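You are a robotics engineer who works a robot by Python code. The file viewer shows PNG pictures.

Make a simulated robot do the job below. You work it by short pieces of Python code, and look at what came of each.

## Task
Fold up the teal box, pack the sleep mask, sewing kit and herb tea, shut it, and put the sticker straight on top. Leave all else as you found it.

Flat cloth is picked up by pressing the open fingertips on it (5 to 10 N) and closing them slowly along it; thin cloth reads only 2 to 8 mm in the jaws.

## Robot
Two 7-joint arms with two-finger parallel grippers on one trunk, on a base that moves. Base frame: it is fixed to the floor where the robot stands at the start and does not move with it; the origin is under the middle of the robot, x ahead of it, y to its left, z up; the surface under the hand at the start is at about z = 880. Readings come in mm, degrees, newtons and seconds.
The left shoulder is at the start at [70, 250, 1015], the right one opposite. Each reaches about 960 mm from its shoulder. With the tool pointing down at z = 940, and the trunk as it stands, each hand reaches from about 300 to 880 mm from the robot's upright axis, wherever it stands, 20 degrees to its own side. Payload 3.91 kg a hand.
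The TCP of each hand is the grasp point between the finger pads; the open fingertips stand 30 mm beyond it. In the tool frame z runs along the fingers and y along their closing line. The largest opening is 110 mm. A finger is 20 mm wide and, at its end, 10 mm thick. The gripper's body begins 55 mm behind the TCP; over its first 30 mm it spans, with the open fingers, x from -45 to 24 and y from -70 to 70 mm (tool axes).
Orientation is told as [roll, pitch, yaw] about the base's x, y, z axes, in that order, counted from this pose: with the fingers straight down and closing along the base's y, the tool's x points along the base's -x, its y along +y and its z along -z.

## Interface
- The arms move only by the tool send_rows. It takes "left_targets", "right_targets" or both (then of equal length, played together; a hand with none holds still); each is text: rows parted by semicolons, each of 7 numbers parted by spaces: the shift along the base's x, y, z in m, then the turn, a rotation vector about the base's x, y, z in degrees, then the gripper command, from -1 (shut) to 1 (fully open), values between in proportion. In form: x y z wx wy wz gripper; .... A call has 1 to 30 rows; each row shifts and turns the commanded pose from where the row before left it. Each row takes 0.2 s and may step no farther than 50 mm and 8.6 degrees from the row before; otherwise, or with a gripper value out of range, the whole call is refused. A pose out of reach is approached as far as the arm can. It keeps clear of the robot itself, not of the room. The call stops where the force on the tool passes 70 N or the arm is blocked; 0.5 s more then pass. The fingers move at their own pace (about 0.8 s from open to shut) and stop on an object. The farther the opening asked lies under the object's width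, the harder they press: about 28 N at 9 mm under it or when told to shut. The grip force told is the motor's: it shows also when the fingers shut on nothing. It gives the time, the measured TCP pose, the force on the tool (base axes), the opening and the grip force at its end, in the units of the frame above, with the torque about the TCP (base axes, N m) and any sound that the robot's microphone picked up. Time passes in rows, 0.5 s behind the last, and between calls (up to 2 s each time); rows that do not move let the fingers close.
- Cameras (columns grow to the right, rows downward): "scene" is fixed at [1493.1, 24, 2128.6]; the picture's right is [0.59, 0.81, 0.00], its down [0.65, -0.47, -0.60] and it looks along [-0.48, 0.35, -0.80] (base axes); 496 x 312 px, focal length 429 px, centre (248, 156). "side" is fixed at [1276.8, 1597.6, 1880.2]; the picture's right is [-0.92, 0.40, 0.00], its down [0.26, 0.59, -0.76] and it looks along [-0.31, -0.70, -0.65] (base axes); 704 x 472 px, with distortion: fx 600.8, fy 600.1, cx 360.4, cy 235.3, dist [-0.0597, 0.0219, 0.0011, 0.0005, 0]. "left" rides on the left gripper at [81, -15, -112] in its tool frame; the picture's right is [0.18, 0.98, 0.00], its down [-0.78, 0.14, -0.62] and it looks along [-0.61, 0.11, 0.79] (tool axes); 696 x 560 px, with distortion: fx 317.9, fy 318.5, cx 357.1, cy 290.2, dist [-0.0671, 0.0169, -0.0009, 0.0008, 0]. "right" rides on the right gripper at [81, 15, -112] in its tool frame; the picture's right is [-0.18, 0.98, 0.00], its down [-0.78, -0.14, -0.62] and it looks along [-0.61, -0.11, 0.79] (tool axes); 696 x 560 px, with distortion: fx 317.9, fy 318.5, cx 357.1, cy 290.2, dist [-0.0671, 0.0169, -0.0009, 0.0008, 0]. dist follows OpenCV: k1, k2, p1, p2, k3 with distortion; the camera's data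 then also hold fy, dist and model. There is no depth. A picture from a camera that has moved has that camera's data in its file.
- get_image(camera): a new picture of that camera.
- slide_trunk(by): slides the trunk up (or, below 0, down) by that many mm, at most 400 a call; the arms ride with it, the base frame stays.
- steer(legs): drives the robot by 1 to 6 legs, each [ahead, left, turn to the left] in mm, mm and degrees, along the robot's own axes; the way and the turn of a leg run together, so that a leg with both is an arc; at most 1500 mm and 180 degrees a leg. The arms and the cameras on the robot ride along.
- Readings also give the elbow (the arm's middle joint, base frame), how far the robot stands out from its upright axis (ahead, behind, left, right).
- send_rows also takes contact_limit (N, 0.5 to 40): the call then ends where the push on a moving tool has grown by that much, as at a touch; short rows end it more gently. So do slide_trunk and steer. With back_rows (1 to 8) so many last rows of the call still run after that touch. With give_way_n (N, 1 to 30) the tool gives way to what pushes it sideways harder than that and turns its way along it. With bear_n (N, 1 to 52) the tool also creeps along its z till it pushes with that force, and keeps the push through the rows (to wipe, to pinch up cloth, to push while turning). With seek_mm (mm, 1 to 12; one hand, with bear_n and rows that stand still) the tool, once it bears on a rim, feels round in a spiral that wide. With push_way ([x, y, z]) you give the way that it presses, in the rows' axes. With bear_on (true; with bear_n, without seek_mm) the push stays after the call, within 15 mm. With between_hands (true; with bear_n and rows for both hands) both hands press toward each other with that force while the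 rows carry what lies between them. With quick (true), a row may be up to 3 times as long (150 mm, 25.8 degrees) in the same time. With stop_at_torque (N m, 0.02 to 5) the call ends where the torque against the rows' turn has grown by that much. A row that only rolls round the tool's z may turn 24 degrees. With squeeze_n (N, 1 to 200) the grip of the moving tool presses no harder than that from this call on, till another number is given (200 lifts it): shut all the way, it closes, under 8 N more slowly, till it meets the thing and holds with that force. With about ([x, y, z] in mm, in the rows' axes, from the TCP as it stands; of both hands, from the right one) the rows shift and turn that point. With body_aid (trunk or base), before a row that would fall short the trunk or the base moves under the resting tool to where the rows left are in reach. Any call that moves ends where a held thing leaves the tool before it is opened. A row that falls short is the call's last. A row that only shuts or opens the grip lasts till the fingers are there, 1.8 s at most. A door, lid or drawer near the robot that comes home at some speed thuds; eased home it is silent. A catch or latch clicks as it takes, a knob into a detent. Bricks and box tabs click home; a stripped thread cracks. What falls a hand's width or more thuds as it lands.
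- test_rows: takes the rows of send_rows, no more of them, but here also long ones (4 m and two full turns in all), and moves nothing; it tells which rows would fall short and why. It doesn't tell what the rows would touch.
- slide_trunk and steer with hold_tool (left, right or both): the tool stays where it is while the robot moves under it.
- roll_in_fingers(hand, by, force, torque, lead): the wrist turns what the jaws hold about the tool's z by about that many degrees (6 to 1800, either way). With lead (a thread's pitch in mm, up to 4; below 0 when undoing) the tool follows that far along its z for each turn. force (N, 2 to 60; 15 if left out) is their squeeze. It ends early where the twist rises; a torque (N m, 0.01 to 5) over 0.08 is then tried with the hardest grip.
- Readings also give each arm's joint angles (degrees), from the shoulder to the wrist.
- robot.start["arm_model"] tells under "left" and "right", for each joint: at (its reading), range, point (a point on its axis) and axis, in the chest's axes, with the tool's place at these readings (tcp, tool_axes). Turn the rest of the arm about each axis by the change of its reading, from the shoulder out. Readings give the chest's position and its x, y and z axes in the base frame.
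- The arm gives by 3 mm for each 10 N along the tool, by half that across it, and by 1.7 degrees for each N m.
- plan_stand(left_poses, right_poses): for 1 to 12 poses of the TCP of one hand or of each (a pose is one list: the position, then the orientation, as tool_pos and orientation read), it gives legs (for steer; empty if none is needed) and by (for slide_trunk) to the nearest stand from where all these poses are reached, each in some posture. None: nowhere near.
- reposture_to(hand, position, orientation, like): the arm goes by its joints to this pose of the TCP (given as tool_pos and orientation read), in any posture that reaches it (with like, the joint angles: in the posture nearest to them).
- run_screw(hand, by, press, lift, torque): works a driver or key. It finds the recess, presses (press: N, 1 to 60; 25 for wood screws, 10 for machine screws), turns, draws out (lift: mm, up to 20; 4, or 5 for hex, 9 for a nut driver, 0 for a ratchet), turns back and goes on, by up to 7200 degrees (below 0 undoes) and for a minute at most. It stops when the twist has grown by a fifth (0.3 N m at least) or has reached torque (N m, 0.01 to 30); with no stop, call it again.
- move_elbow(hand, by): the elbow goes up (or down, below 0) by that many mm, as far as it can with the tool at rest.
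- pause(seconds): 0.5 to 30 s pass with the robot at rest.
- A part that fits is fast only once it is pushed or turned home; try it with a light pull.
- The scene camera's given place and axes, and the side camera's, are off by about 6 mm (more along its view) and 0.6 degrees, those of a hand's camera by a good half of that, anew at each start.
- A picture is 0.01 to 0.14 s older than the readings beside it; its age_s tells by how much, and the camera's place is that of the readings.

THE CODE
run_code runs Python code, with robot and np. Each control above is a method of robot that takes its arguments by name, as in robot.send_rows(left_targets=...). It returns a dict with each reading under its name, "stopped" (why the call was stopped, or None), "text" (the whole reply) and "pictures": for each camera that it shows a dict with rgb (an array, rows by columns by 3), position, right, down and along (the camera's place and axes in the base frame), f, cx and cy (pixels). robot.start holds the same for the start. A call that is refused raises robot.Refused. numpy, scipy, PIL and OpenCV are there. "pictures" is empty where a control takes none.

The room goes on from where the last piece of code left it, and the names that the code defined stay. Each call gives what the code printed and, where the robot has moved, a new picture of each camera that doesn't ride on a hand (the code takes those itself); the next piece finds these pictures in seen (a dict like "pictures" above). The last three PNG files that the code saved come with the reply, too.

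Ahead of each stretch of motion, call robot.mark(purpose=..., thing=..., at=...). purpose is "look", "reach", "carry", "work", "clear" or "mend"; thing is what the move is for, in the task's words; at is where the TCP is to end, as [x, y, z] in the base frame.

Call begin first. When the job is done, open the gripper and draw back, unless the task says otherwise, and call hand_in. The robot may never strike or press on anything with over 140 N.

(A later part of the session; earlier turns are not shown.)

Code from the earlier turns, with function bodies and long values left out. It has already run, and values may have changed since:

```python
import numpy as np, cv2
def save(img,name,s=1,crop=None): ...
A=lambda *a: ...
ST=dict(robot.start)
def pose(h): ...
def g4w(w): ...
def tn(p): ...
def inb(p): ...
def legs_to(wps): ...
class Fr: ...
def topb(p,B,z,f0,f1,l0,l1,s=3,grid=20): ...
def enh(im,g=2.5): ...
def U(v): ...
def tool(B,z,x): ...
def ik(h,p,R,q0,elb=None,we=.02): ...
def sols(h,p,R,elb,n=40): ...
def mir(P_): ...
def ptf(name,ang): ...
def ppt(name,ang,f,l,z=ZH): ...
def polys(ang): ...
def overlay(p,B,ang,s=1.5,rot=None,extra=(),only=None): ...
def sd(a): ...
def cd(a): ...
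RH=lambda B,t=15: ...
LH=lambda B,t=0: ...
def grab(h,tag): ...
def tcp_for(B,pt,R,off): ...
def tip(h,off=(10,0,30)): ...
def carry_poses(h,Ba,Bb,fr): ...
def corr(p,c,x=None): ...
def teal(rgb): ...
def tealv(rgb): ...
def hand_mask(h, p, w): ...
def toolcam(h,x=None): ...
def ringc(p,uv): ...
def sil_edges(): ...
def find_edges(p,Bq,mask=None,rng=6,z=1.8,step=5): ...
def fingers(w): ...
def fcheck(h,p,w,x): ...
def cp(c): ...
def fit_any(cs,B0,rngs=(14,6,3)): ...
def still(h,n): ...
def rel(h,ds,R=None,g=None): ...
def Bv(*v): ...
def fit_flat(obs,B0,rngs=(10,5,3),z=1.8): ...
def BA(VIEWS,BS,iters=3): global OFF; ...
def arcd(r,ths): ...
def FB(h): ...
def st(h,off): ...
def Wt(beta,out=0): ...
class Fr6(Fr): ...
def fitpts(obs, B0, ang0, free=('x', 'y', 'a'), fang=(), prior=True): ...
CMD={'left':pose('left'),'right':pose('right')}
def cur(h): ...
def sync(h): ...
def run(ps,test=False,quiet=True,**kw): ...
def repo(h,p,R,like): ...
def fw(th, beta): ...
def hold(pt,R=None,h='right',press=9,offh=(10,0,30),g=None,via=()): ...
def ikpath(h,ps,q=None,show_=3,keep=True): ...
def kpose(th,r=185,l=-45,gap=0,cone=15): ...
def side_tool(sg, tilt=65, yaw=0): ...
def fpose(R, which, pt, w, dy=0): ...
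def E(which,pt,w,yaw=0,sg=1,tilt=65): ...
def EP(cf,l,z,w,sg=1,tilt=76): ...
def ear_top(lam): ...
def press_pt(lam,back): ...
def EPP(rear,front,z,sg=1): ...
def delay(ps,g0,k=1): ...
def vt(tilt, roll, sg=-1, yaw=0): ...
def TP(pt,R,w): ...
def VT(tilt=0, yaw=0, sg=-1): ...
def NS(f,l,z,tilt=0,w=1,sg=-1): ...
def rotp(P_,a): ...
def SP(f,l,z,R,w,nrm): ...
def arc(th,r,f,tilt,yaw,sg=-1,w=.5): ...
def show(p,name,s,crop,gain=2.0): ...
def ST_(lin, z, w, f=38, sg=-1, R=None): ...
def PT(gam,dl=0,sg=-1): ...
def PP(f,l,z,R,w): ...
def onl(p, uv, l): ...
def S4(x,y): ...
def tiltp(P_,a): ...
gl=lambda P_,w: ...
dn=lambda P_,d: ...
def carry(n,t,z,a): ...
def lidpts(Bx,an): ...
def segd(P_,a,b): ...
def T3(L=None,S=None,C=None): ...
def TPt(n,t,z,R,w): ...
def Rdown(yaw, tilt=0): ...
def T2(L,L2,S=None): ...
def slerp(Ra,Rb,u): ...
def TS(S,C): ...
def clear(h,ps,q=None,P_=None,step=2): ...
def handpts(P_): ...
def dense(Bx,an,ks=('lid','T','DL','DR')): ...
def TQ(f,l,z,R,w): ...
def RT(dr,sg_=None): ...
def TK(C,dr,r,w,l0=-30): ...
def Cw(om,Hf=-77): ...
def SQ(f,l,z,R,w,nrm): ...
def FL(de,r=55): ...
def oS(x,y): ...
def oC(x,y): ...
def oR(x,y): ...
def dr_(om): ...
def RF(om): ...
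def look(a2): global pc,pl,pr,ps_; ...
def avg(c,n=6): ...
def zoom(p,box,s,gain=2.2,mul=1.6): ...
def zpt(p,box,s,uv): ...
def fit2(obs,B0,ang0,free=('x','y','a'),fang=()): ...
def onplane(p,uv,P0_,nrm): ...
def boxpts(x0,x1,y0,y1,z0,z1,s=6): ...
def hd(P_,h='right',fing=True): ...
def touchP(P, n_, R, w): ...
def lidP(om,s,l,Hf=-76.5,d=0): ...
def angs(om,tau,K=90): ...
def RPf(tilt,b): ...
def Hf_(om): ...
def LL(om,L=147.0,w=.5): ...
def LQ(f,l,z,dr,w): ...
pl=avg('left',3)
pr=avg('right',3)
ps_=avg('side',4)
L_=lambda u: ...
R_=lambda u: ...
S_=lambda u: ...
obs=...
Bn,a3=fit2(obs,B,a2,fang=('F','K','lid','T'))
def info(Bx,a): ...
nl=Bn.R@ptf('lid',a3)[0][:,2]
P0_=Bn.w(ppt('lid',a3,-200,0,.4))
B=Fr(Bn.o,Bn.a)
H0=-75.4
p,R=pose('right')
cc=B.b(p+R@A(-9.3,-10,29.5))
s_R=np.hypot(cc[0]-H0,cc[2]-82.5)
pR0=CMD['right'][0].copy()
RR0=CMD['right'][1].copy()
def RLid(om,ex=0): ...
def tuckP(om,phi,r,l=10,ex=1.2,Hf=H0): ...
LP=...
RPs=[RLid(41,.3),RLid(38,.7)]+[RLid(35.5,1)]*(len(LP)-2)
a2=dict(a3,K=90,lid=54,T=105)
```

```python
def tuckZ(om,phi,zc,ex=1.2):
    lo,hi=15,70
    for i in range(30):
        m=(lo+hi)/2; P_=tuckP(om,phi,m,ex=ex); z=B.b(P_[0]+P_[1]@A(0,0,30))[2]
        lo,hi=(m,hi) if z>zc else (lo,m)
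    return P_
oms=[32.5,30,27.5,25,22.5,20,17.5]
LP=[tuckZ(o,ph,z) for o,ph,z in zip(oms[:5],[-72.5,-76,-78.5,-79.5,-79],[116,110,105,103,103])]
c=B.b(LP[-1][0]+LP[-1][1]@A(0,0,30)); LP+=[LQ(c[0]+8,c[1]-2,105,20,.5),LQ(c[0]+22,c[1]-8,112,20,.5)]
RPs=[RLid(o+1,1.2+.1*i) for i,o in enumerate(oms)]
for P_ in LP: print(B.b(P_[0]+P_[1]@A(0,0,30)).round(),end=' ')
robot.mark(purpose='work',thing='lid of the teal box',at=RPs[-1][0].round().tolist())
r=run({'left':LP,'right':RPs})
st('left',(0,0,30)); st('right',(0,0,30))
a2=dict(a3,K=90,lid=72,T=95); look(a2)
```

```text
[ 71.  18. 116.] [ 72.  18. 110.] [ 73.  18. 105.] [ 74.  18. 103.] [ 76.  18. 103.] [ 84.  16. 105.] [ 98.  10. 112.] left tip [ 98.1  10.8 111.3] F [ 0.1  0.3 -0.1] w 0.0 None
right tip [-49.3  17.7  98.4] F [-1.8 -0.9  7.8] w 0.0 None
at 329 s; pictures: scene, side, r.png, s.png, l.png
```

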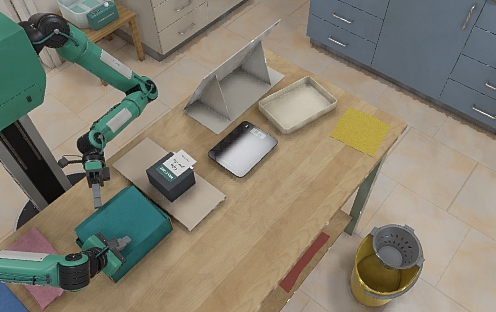

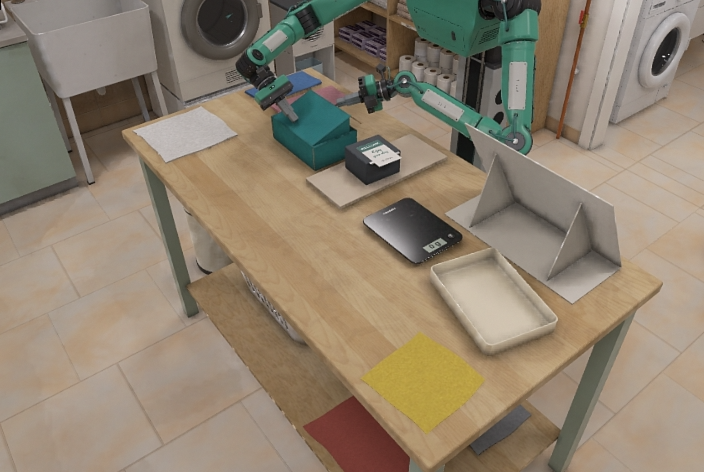

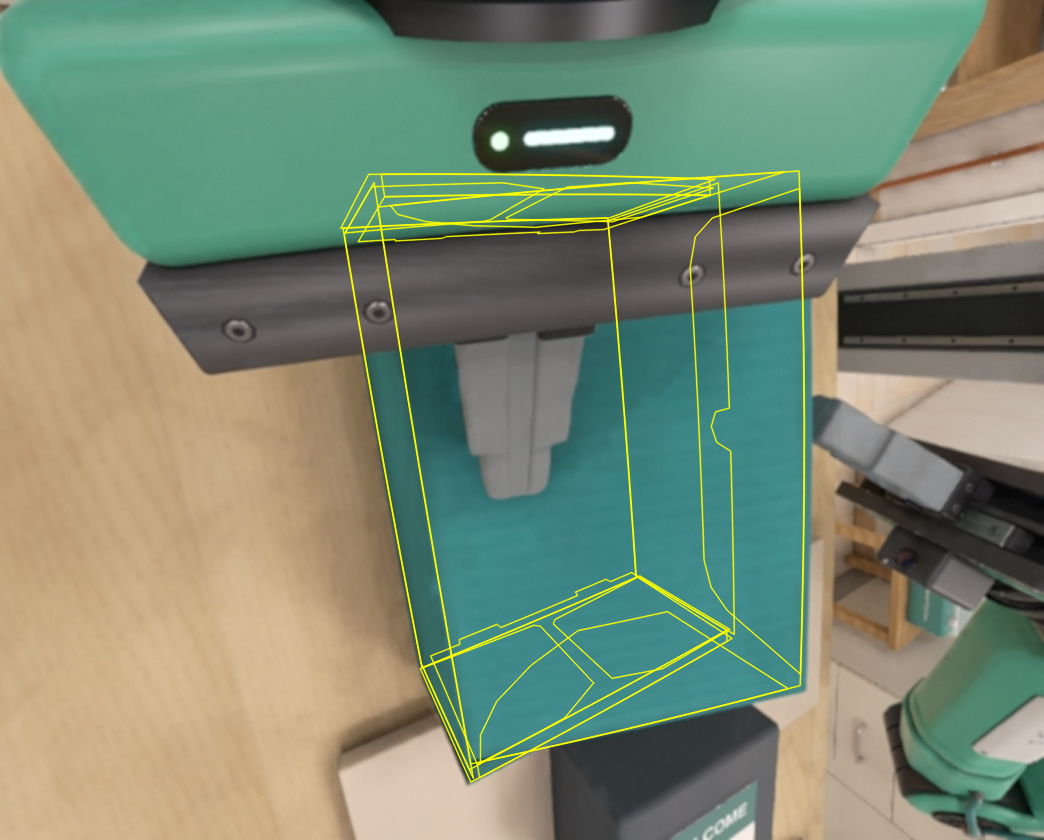

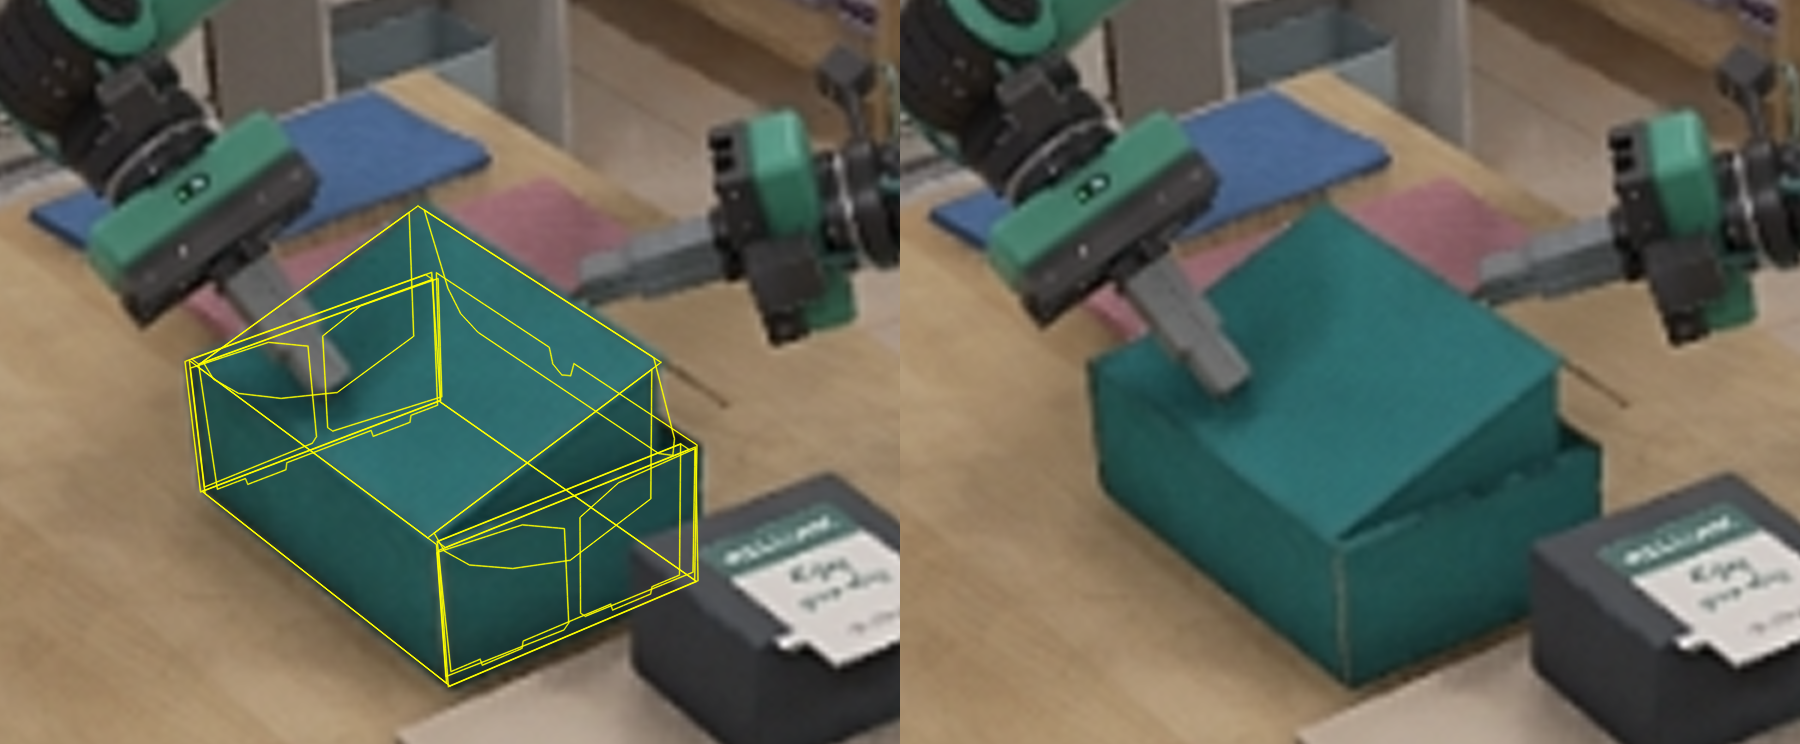

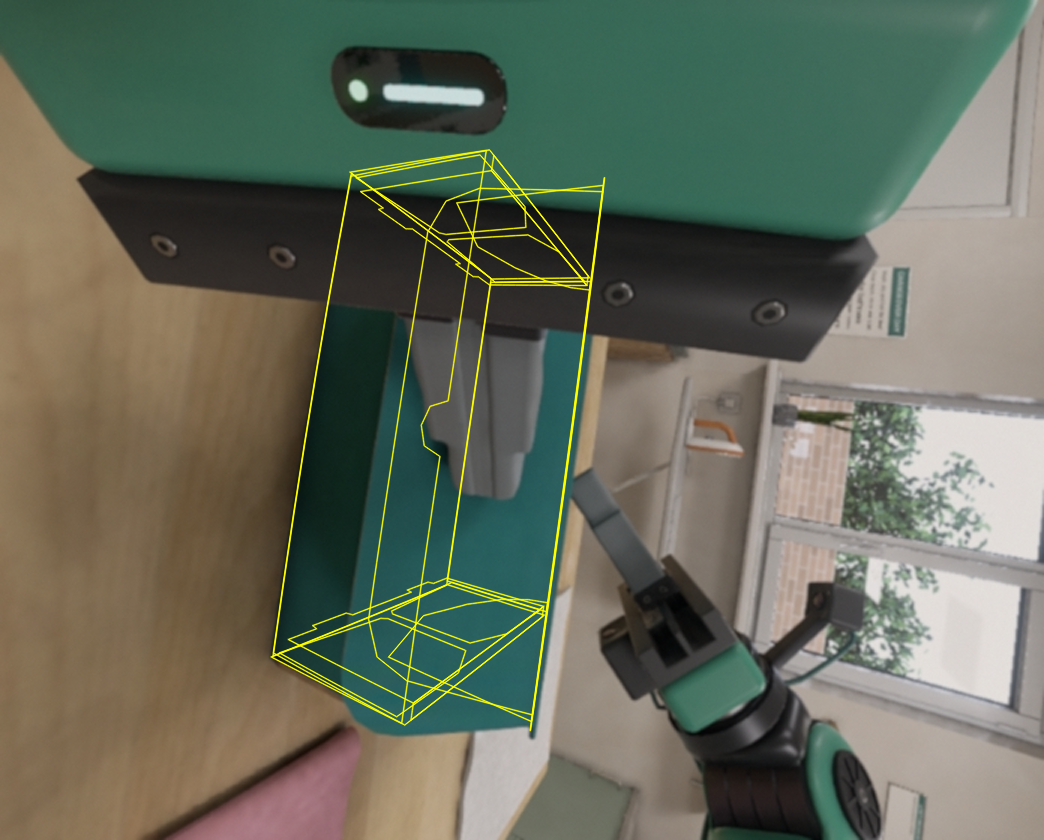

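```python
def tuckP(om,phi,r,l=10,ex=1.2,Hf=H0,dr=20):
    C=A(Hf+148*cd(om),l,82.6+148*sd(om)); n_=A(-sd(phi),0,cd(phi)); return touchP(C+r*A(cd(phi),0,sd(phi))+(2.2-ex)*n_,n_,RT(dr),.5)
LP=[LQ(103,13,126,20,.5),LQ(106,16,143,20,.5),LQ(105,18,152,20,.5)]+[tuckP(34,ph,r,dr=d_) for ph,r,d_ in [(-28,62,19),(-37,61.5,17),(-46,61,15),(-55,60,13),(-62,59.5,11),(-68,59,9),(-72,58.5,8)]]
RPs=[RLid(24,1.5),RLid(31,1.2)]+[RLid(35.5,1)]*(len(LP)-2)
for P_ in LP: print(B.b(P_[0]+P_[1]@A(0,0,30)).round(),end=' ')
print(); ikpath('left',LP,show_=5)
robot.mark(purpose='mend',thing='tuck flap of the teal box',at=LP[-1][0].round().tolist())
r=run({'left':LP,'right':RPs})
st('left',(0,0,30)); st('right',(0,0,30)); print(tn(A(*ST['left_elbow'])))
a2=dict(a3,K=90,lid=56,T=105); look(a2)
```

```text
[103.  13. 126.] [106.  16. 143.] [105.  18. 152.] [104.  18. 148.] [ 99.  18. 140.] [ 93.  18. 133.] [ 85.  18. 128.] [ 79.  18. 124.] [ 74.  18. 122.] [ 70.  18. 121.] 
0 [ 24.  29. -54. 126.  -1. -48. 141.] e 0.0 elb [ 419. -431.   66.] wr [ 272. -113.  188.] tcp [126.  -4. 134.]
5 [ 23.  28. -54. 124.  -6. -44. 141.] e 0.0 elb [ 421. -424.   62.] wr [ 267. -108.  180.] tcp [116.   1. 140.]
9 [ 21.  27. -52. 119. -14. -35. 141.] e 0.0 elb [ 433. -415.   52.] wr [ 248. -108.  146.] tcp [ 94.   1. 124.]
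left tip [ 69.8  18.  121.5] F [ 1.8 -0.5  0.8] w 0.0 None
right tip [-52.5  17.4 107.4] F [-1.3 -0.2  3.3] w 0.0 None
[-117.03449126  293.23966479  930.6       ]
at 331 s; pictures: scene, side, r.png, s.png, l.png
```

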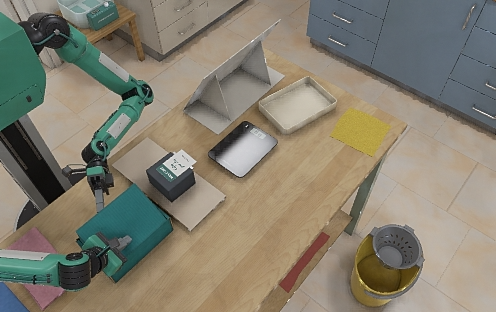

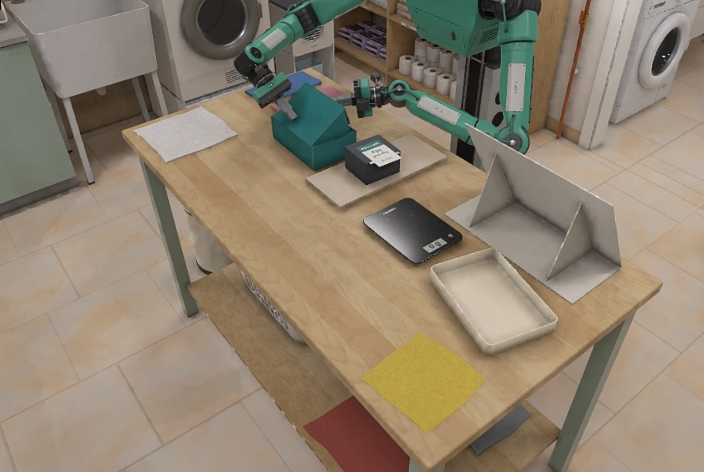

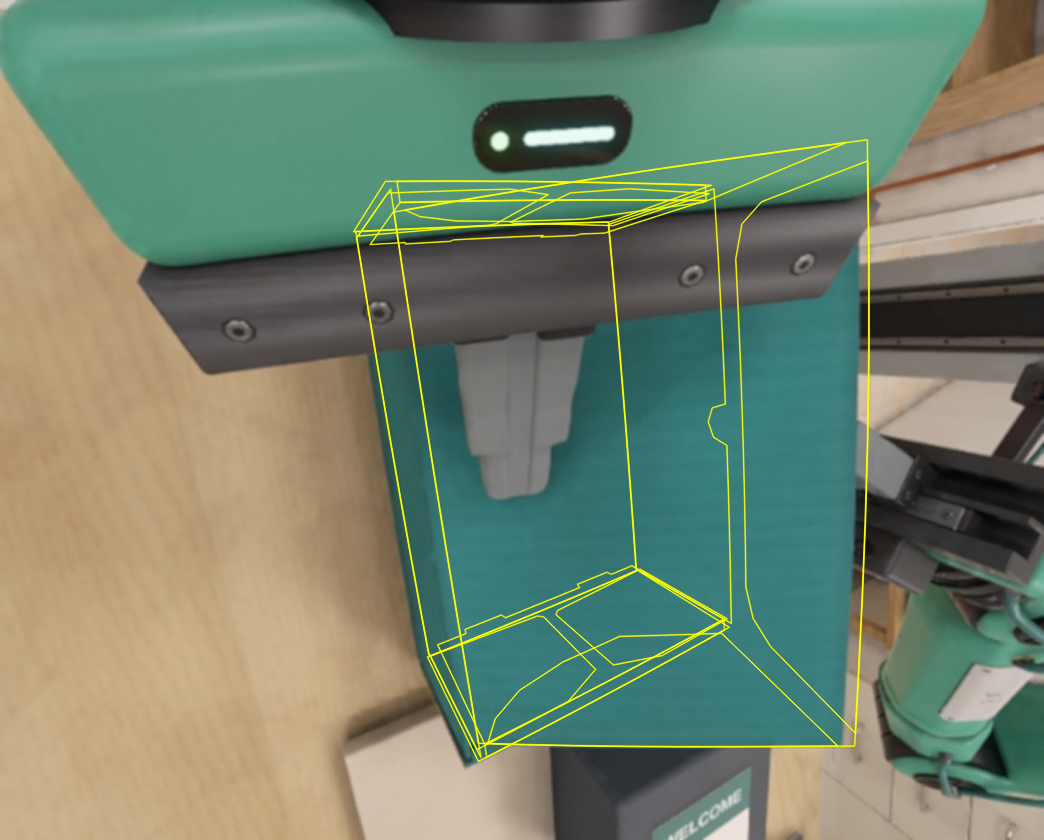

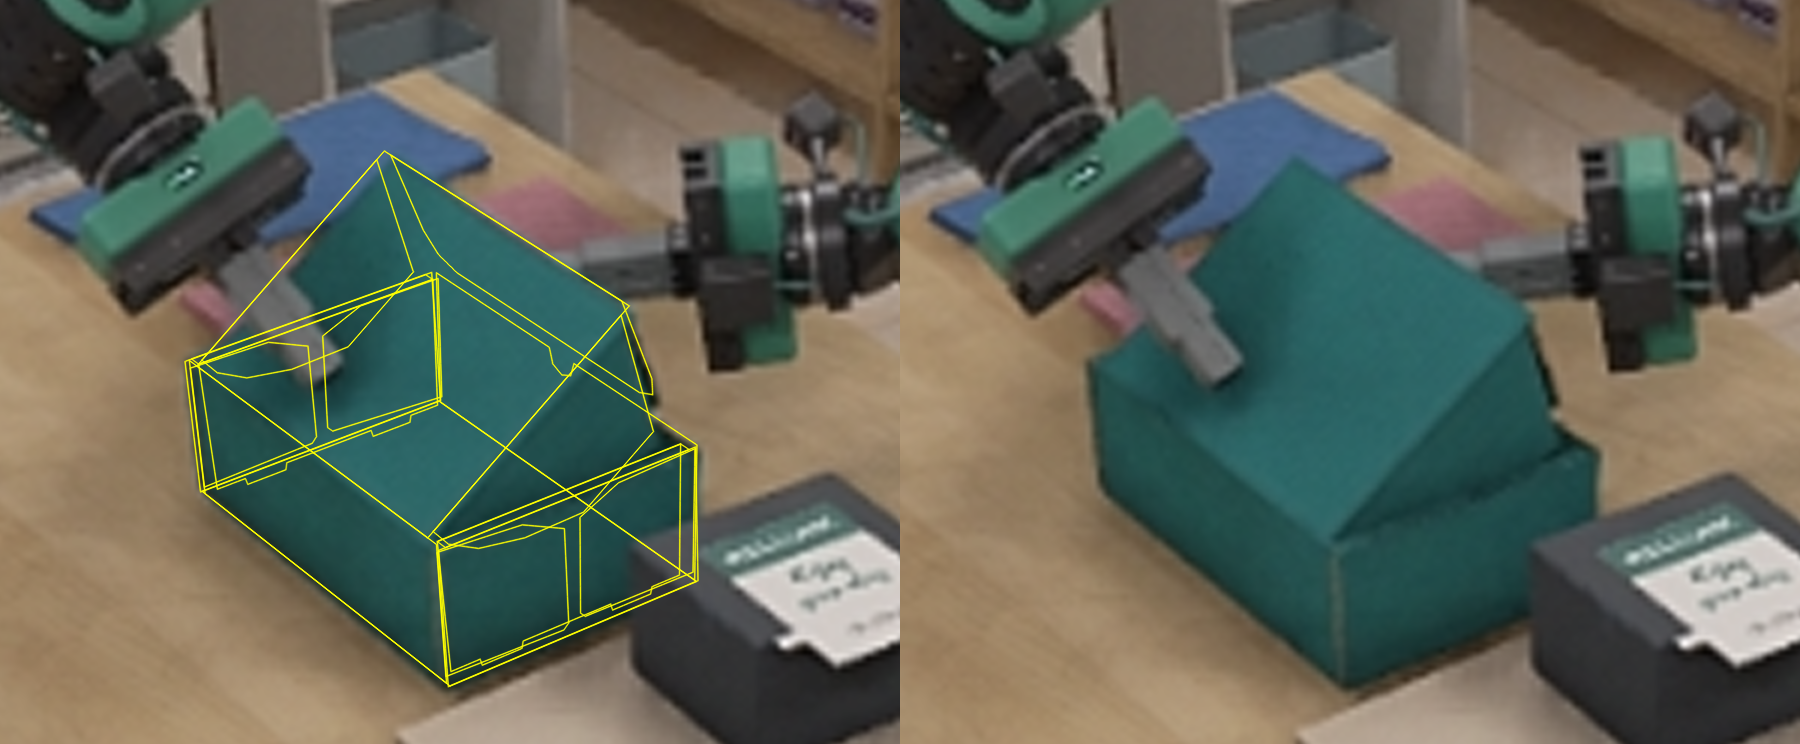

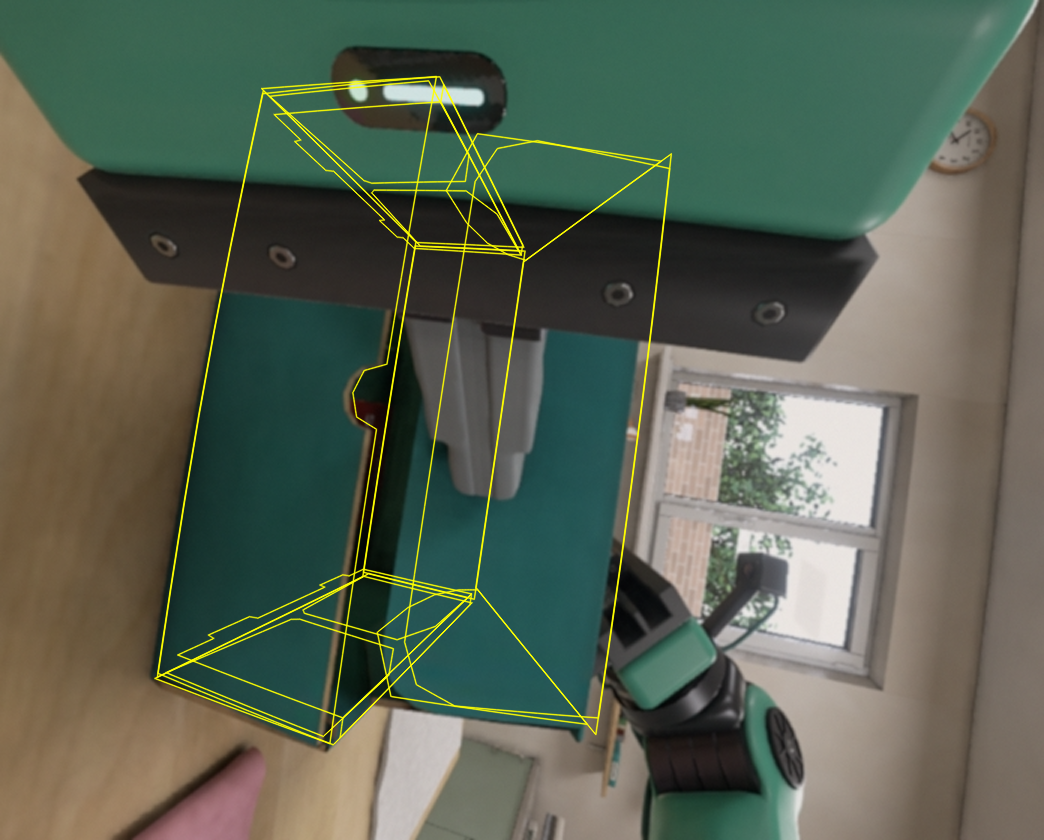

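```python
pl=avg('left',3); pr=avg('right',3); ps_=avg('side',4)
save(zoom(pl,(90,180,440,520),3,1.8,1.8),'l.png')
save(zoom(pr,(220,200,620,540),2.5,1.5,1.4),'r.png')
save(zoom(ps_,(262,62,372,178),9,1.0,1.9),'s.png')
```

```text
at 331 s; pictures: l.png, r.png, s.png
```

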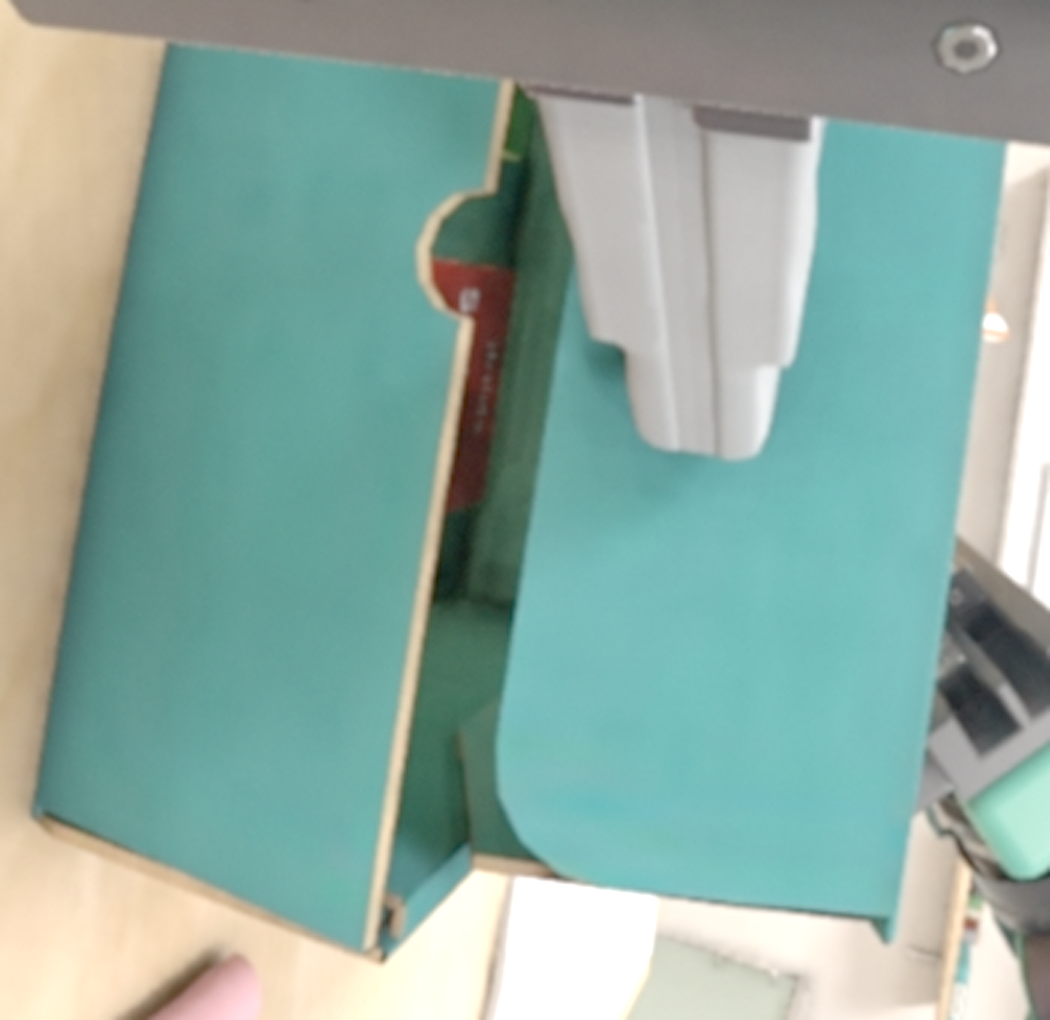

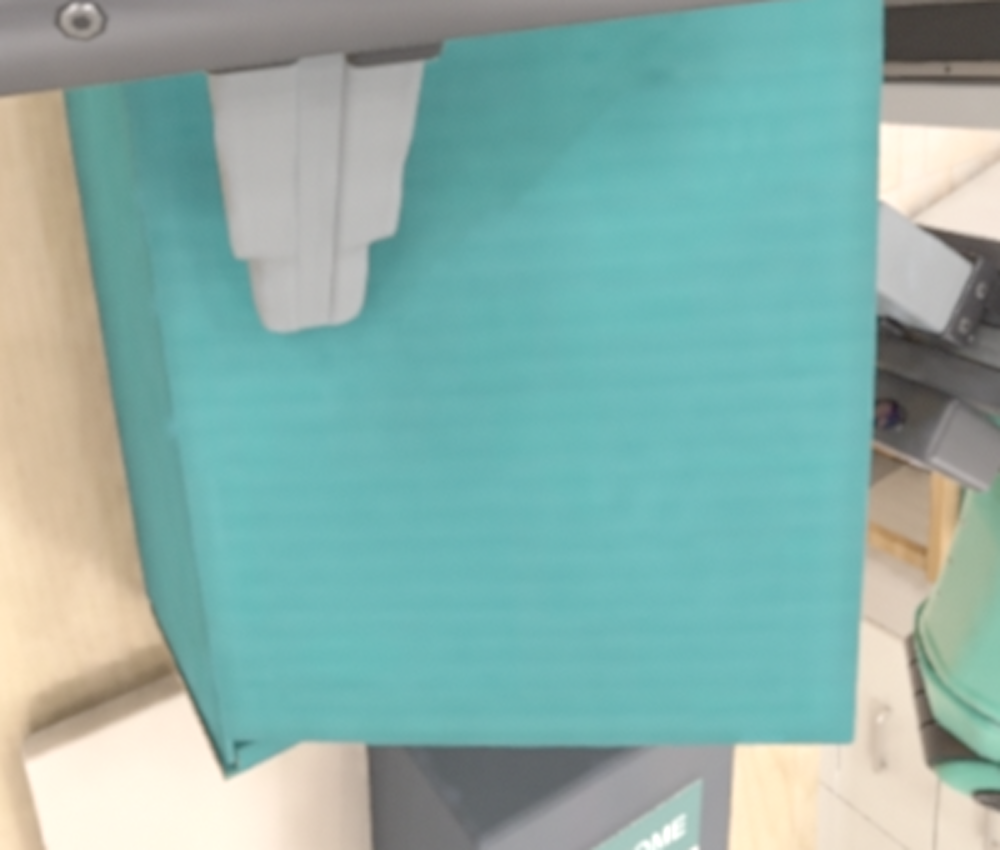

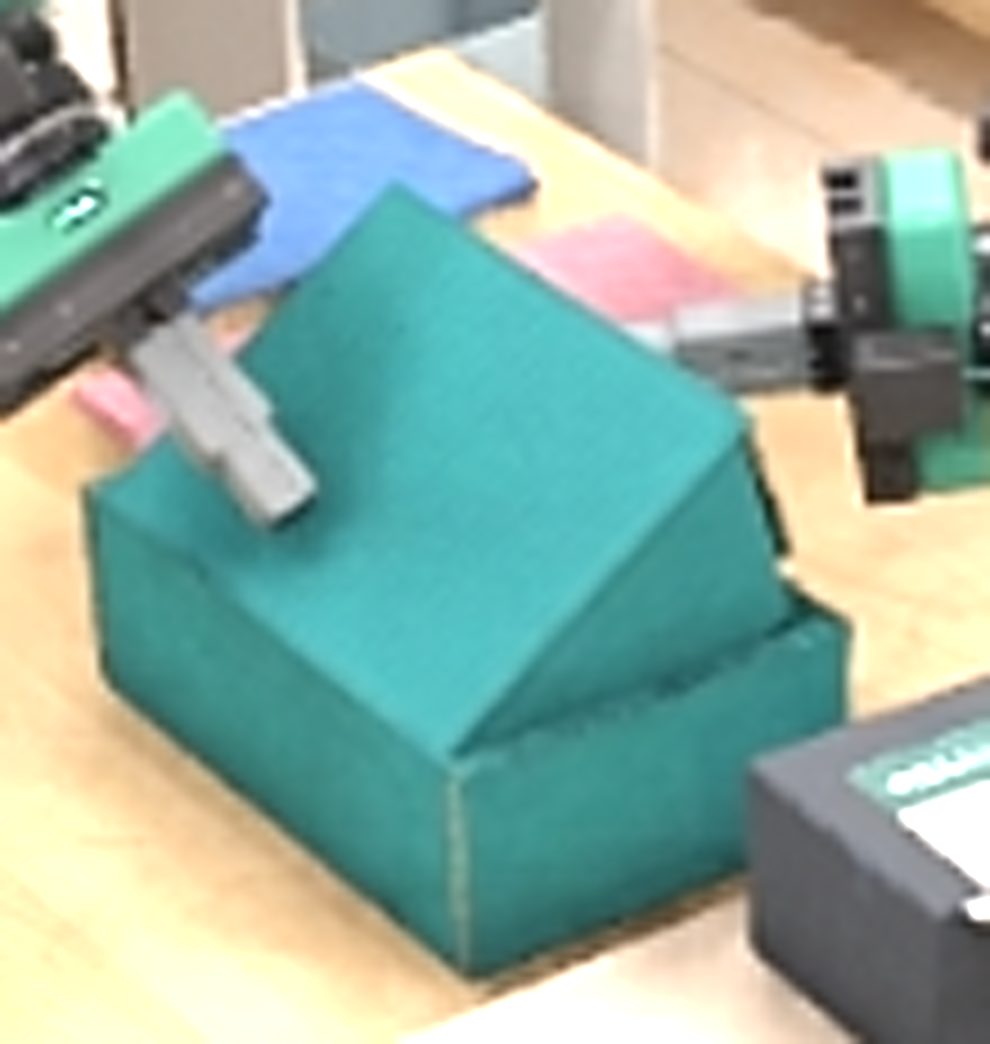

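```python
L_=lambda u:zpt(pl,(90,180),3,u); R_=lambda u:zpt(pr,(220,200),2.5,u); S_=lambda u:zpt(ps_,(262,62),9,u)
obs=[(pl,L_((36,812)),'F',76,116,.4,1),(pl,L_((370,946)),'F',154.3,116,1.5,1),(pl,L_((466,322)),'F',154.3,11,1.5,1),(pl,L_((492,190)),'F',154.3,-11,1.5,1),(pl,L_((383,962)),'OL',77,196,.4,1),
 (pl,L_((890,942)),'lid',-304,107,.4,1),(pl,L_((460,735)),'DL',-273,175,1.5,0.01),(pl,L_((520,845)),'T',-369,95,.4,.7),(pl,L_((600,886)),'T',-355,101,.4,.2),(pl,L_((497,745)),'T',-375,81,.4,.3),
 (pr,R_((226,778)),'OR',-77,-196,.4,1),(pr,R_((853,742)),'lid',-304,-107,.4,1),(pr,R_((150,598)),'K',-76,-114.5,.4,1)]
obs+=[(ps_,S_(u),pn,f_,l_,z_,3) for u,pn,f_,l_,z_ in [((750,420),'lid',-304,-107,.4),((394,178),'lid',-304,107,.4),((848,622),'OR',77,-196,.4),((463,765),'OR',-77,-196,.4),((474,984),'OR',-77,-117.5,.4),((103,680),'K',-76,114.5,.4),((83,492),'OL',-77,196,.4),((790,550),'T',-369,-95,.4)]]
Bn,a3=fit2(obs,B,a2,fang=('F','K','lid','T'))
print('om',180-a3['K']-a3['lid']); info(Bn,a3)
print('tuck edge',B.b(onplane(pl,[L_(u) for u in [(565,295),(533,510),(505,690)]],Bn.w(ppt('T',a3,-375,0,.4)),Bn.R@ptf('T',a3)[0][:,2])).round(1))
nl=Bn.R@ptf('T',a3)[0][:,2]; P0_=Bn.w(ppt('T',a3,-350,0,.4)); p,R=pose('left')
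print([(round(float(-(p+R@A(a*9.3,b*10,29.5)-P0_)@nl),1),B.b(p+R@A(a*9.3,b*10,29.5)).round().tolist()) for a in(1,-1) for b in(1,-1)])
```

```text
pose [774.1  62.4 880. ] 192.75 pitch 0 roll 0 in B [-0.9  0.5  0. ] {'F': 86.1, 'K': 90.3, 'lid': 58.4, 'T': 101.8} 
res [[1.9, 1.0], [-1.0, -3.7], [-2.6, 3.2], [-1.4, 3.2], [-2.9, 0.4], [-2.4, 3.0], [-5.3, -38.3], [1.0, 2.6], [1.2, 1.4], [1.3, -1.2], [-4.5, 1.2], [-1.6, 4.5], [0.4, 4.3], [-0.3, -0.5], [-0.6, 0.2], [-0.5, 0.0], [-1.1, 1.1], [-0.7, -0.5], [0.0, 0.6], [-0.8, -1.1], [0.3, -0.3]]
om 31.296468515395212
H [-76.6   1.7  82.6]
C [ 49.9  -0.3 159.5]
tuck tip outer [75.7 -0.7 93.3]
wall top inner [80.5 -0.8 80.7]
tuck edge [[75.7  5.2 93.5]
 [76.1 41.  93.8]
 [76.6 70.6 93.8]]
[(7.2, [77.0, 25.0, 112.0]), (11.2, [74.0, 25.0, 132.0]), (-3.1, [66.0, 10.0, 111.0]), (0.9, [64.0, 10.0, 131.0])]
at 331 s; pictures: none, as the robot has not moved
```

```python
LP=[LQ(f_,18,z_,8,.5) for f_,z_ in [(66,120.5),(66.3,115),(67,108),(67.6,102.5),(67.8,100.5),(68,100.5),(68.5,100.5)]]
RPs=[RLid(o,1.3) for o in (35.3,32,29,26,23,20,17)]
robot.mark(purpose='work',thing='lid of the teal box',at=RPs[-1][0].round().tolist())
r=run({'left':LP,'right':RPs})
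st('left',(0,0,30)); st('right',(0,0,30))
a2=dict(a3,K=90,lid=70,T=103); Bk=B; B=Bn; look(a2); B=Bk
save(zoom(pl,(90,180,440,520),3,1.8,1.8),'r.png')
```

```text
left tip [68.6 18.8 98.6] F [ 4.1 -0.7 -2. ] w 0.0 None
right tip [-50.   17.6 100.7] F [-8.4 -1.6 13.3] w 0.0 None
at 333 s; pictures: scene, side, s.png, l.png, r.png
```

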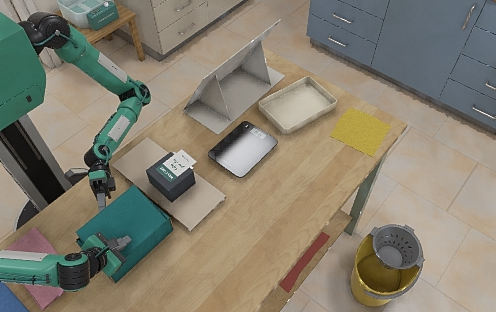

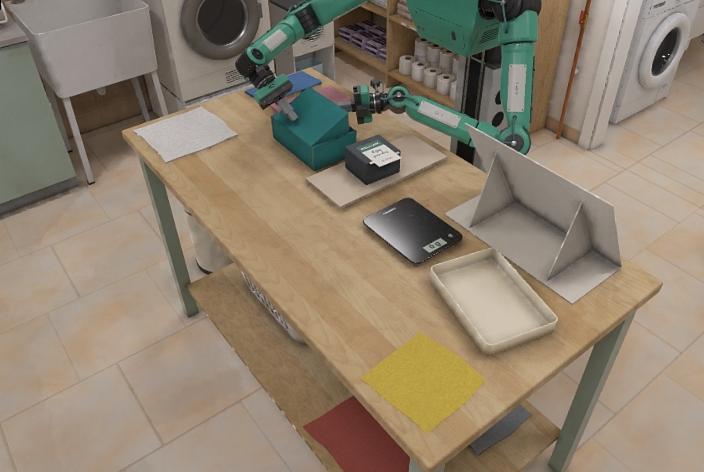

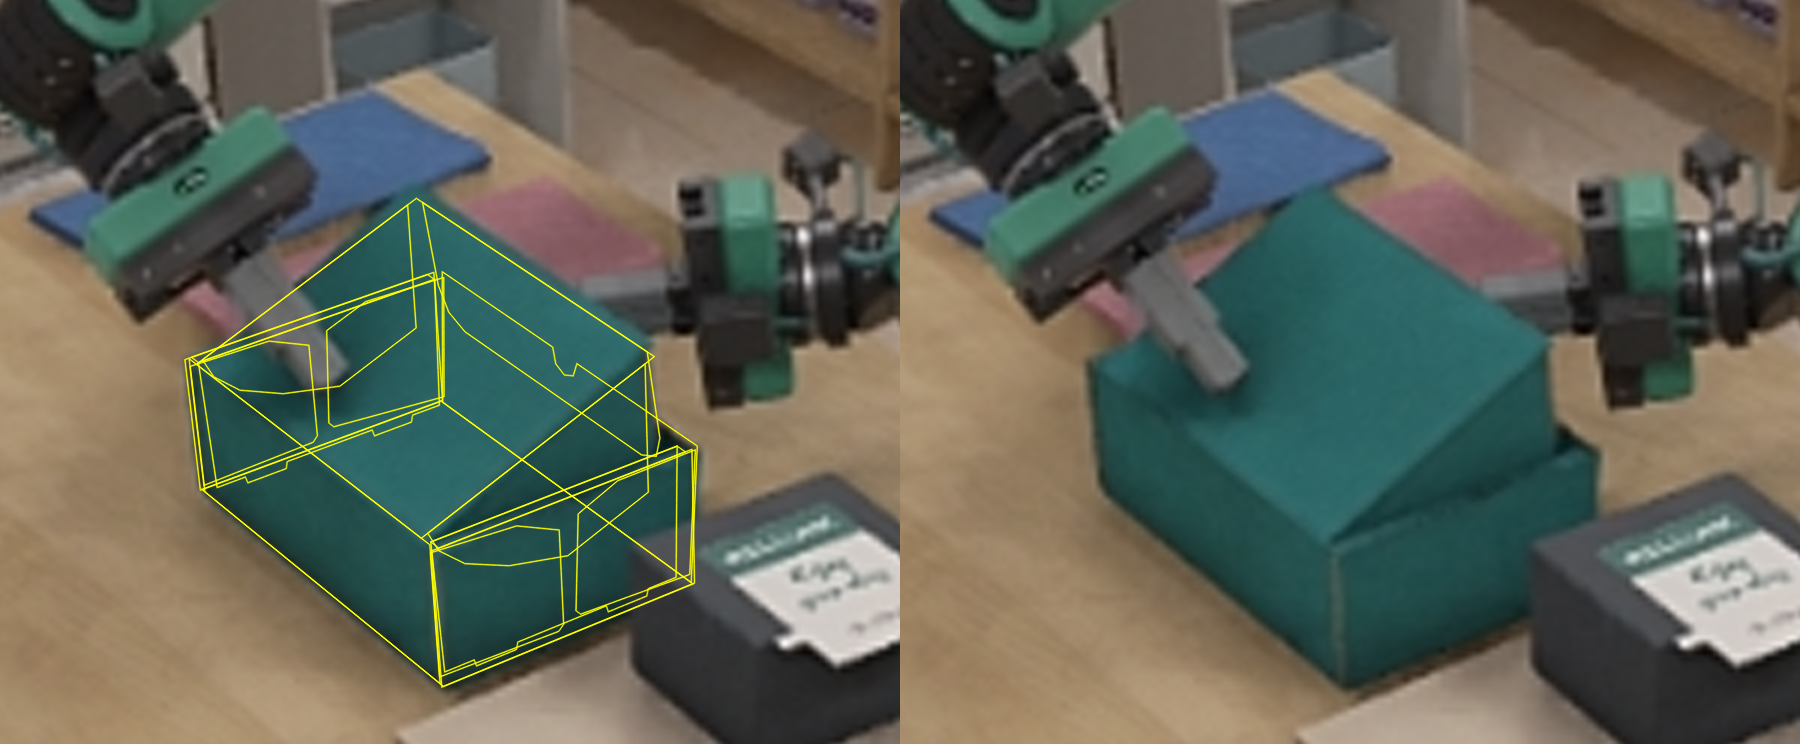

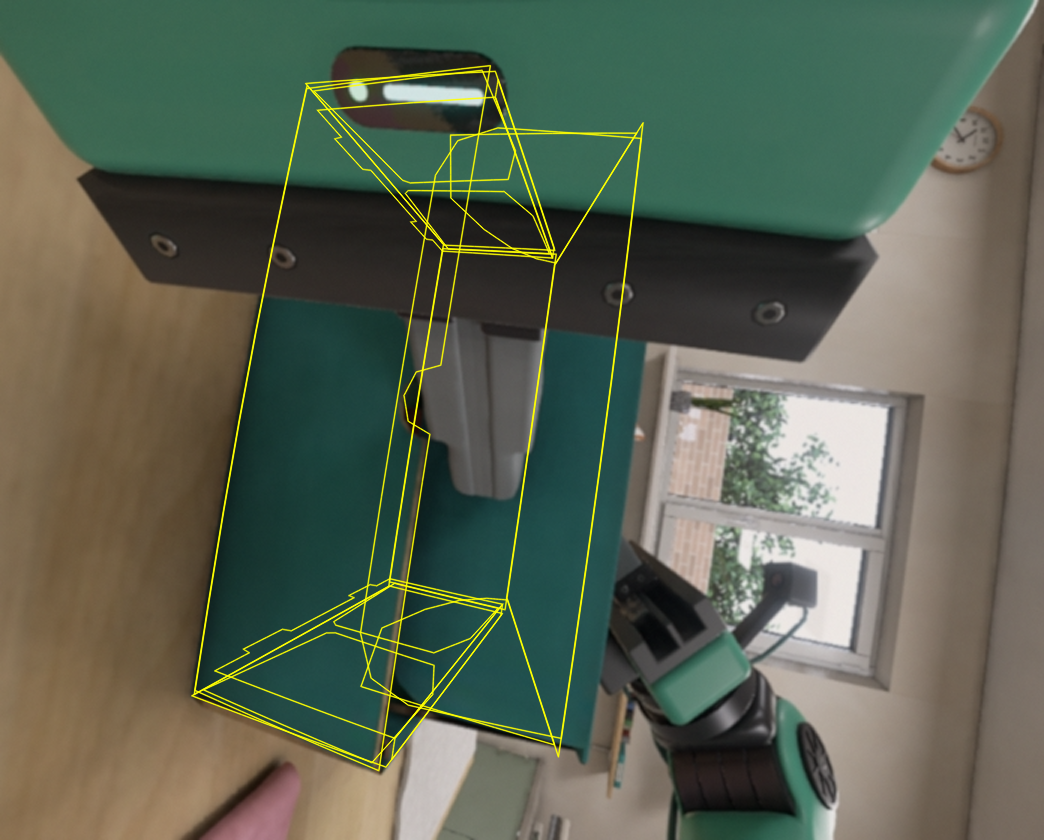

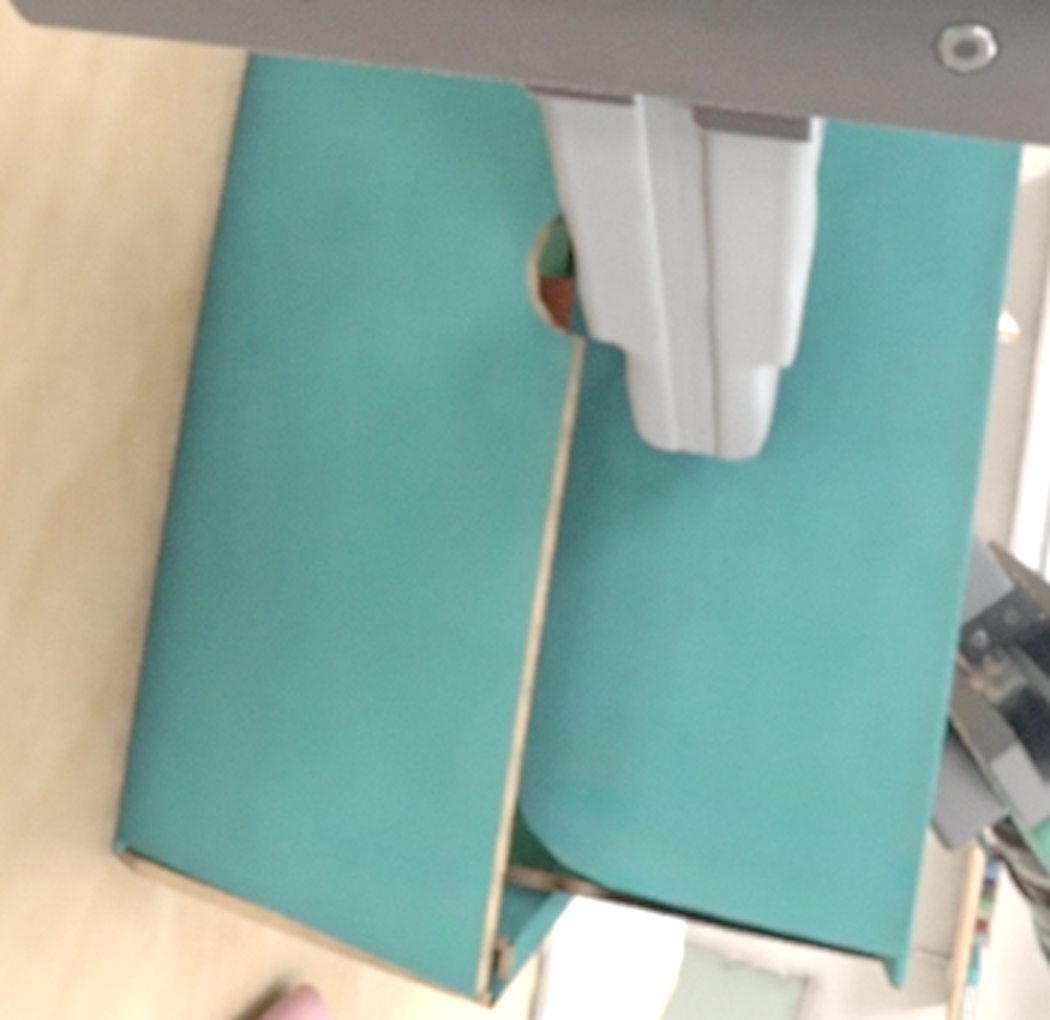

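```python
LP=[LQ(f_,l_,z_,8,.5) for f_,l_,z_ in [(68.5,18,100),(69,18,100),(72,18,100),(78,17,101),(92,12,106)]]
RPs=[RLid(o,1.3) for o in (14,11.5,11,11,11)]
robot.mark(purpose='work',thing='lid of the teal box',at=RPs[-1][0].round().tolist())
r=run({'left':LP,'right':RPs})
st('left',(0,0,30)); st('right',(0,0,30))
a2=dict(a3,K=90,lid=79,T=92); Bk=B; B=Bn; look(a2); B=Bk
```

```text
left tip [ 91.8  10.5 106.4] F [-0.1  0.3 -0.3] w 0.0 None
right tip [-48.2  18.4  94.5] F [-2.4  0.3  7.6] w 0.0 None
at 334 s; pictures: scene, side, r.png, s.png, l.png
```

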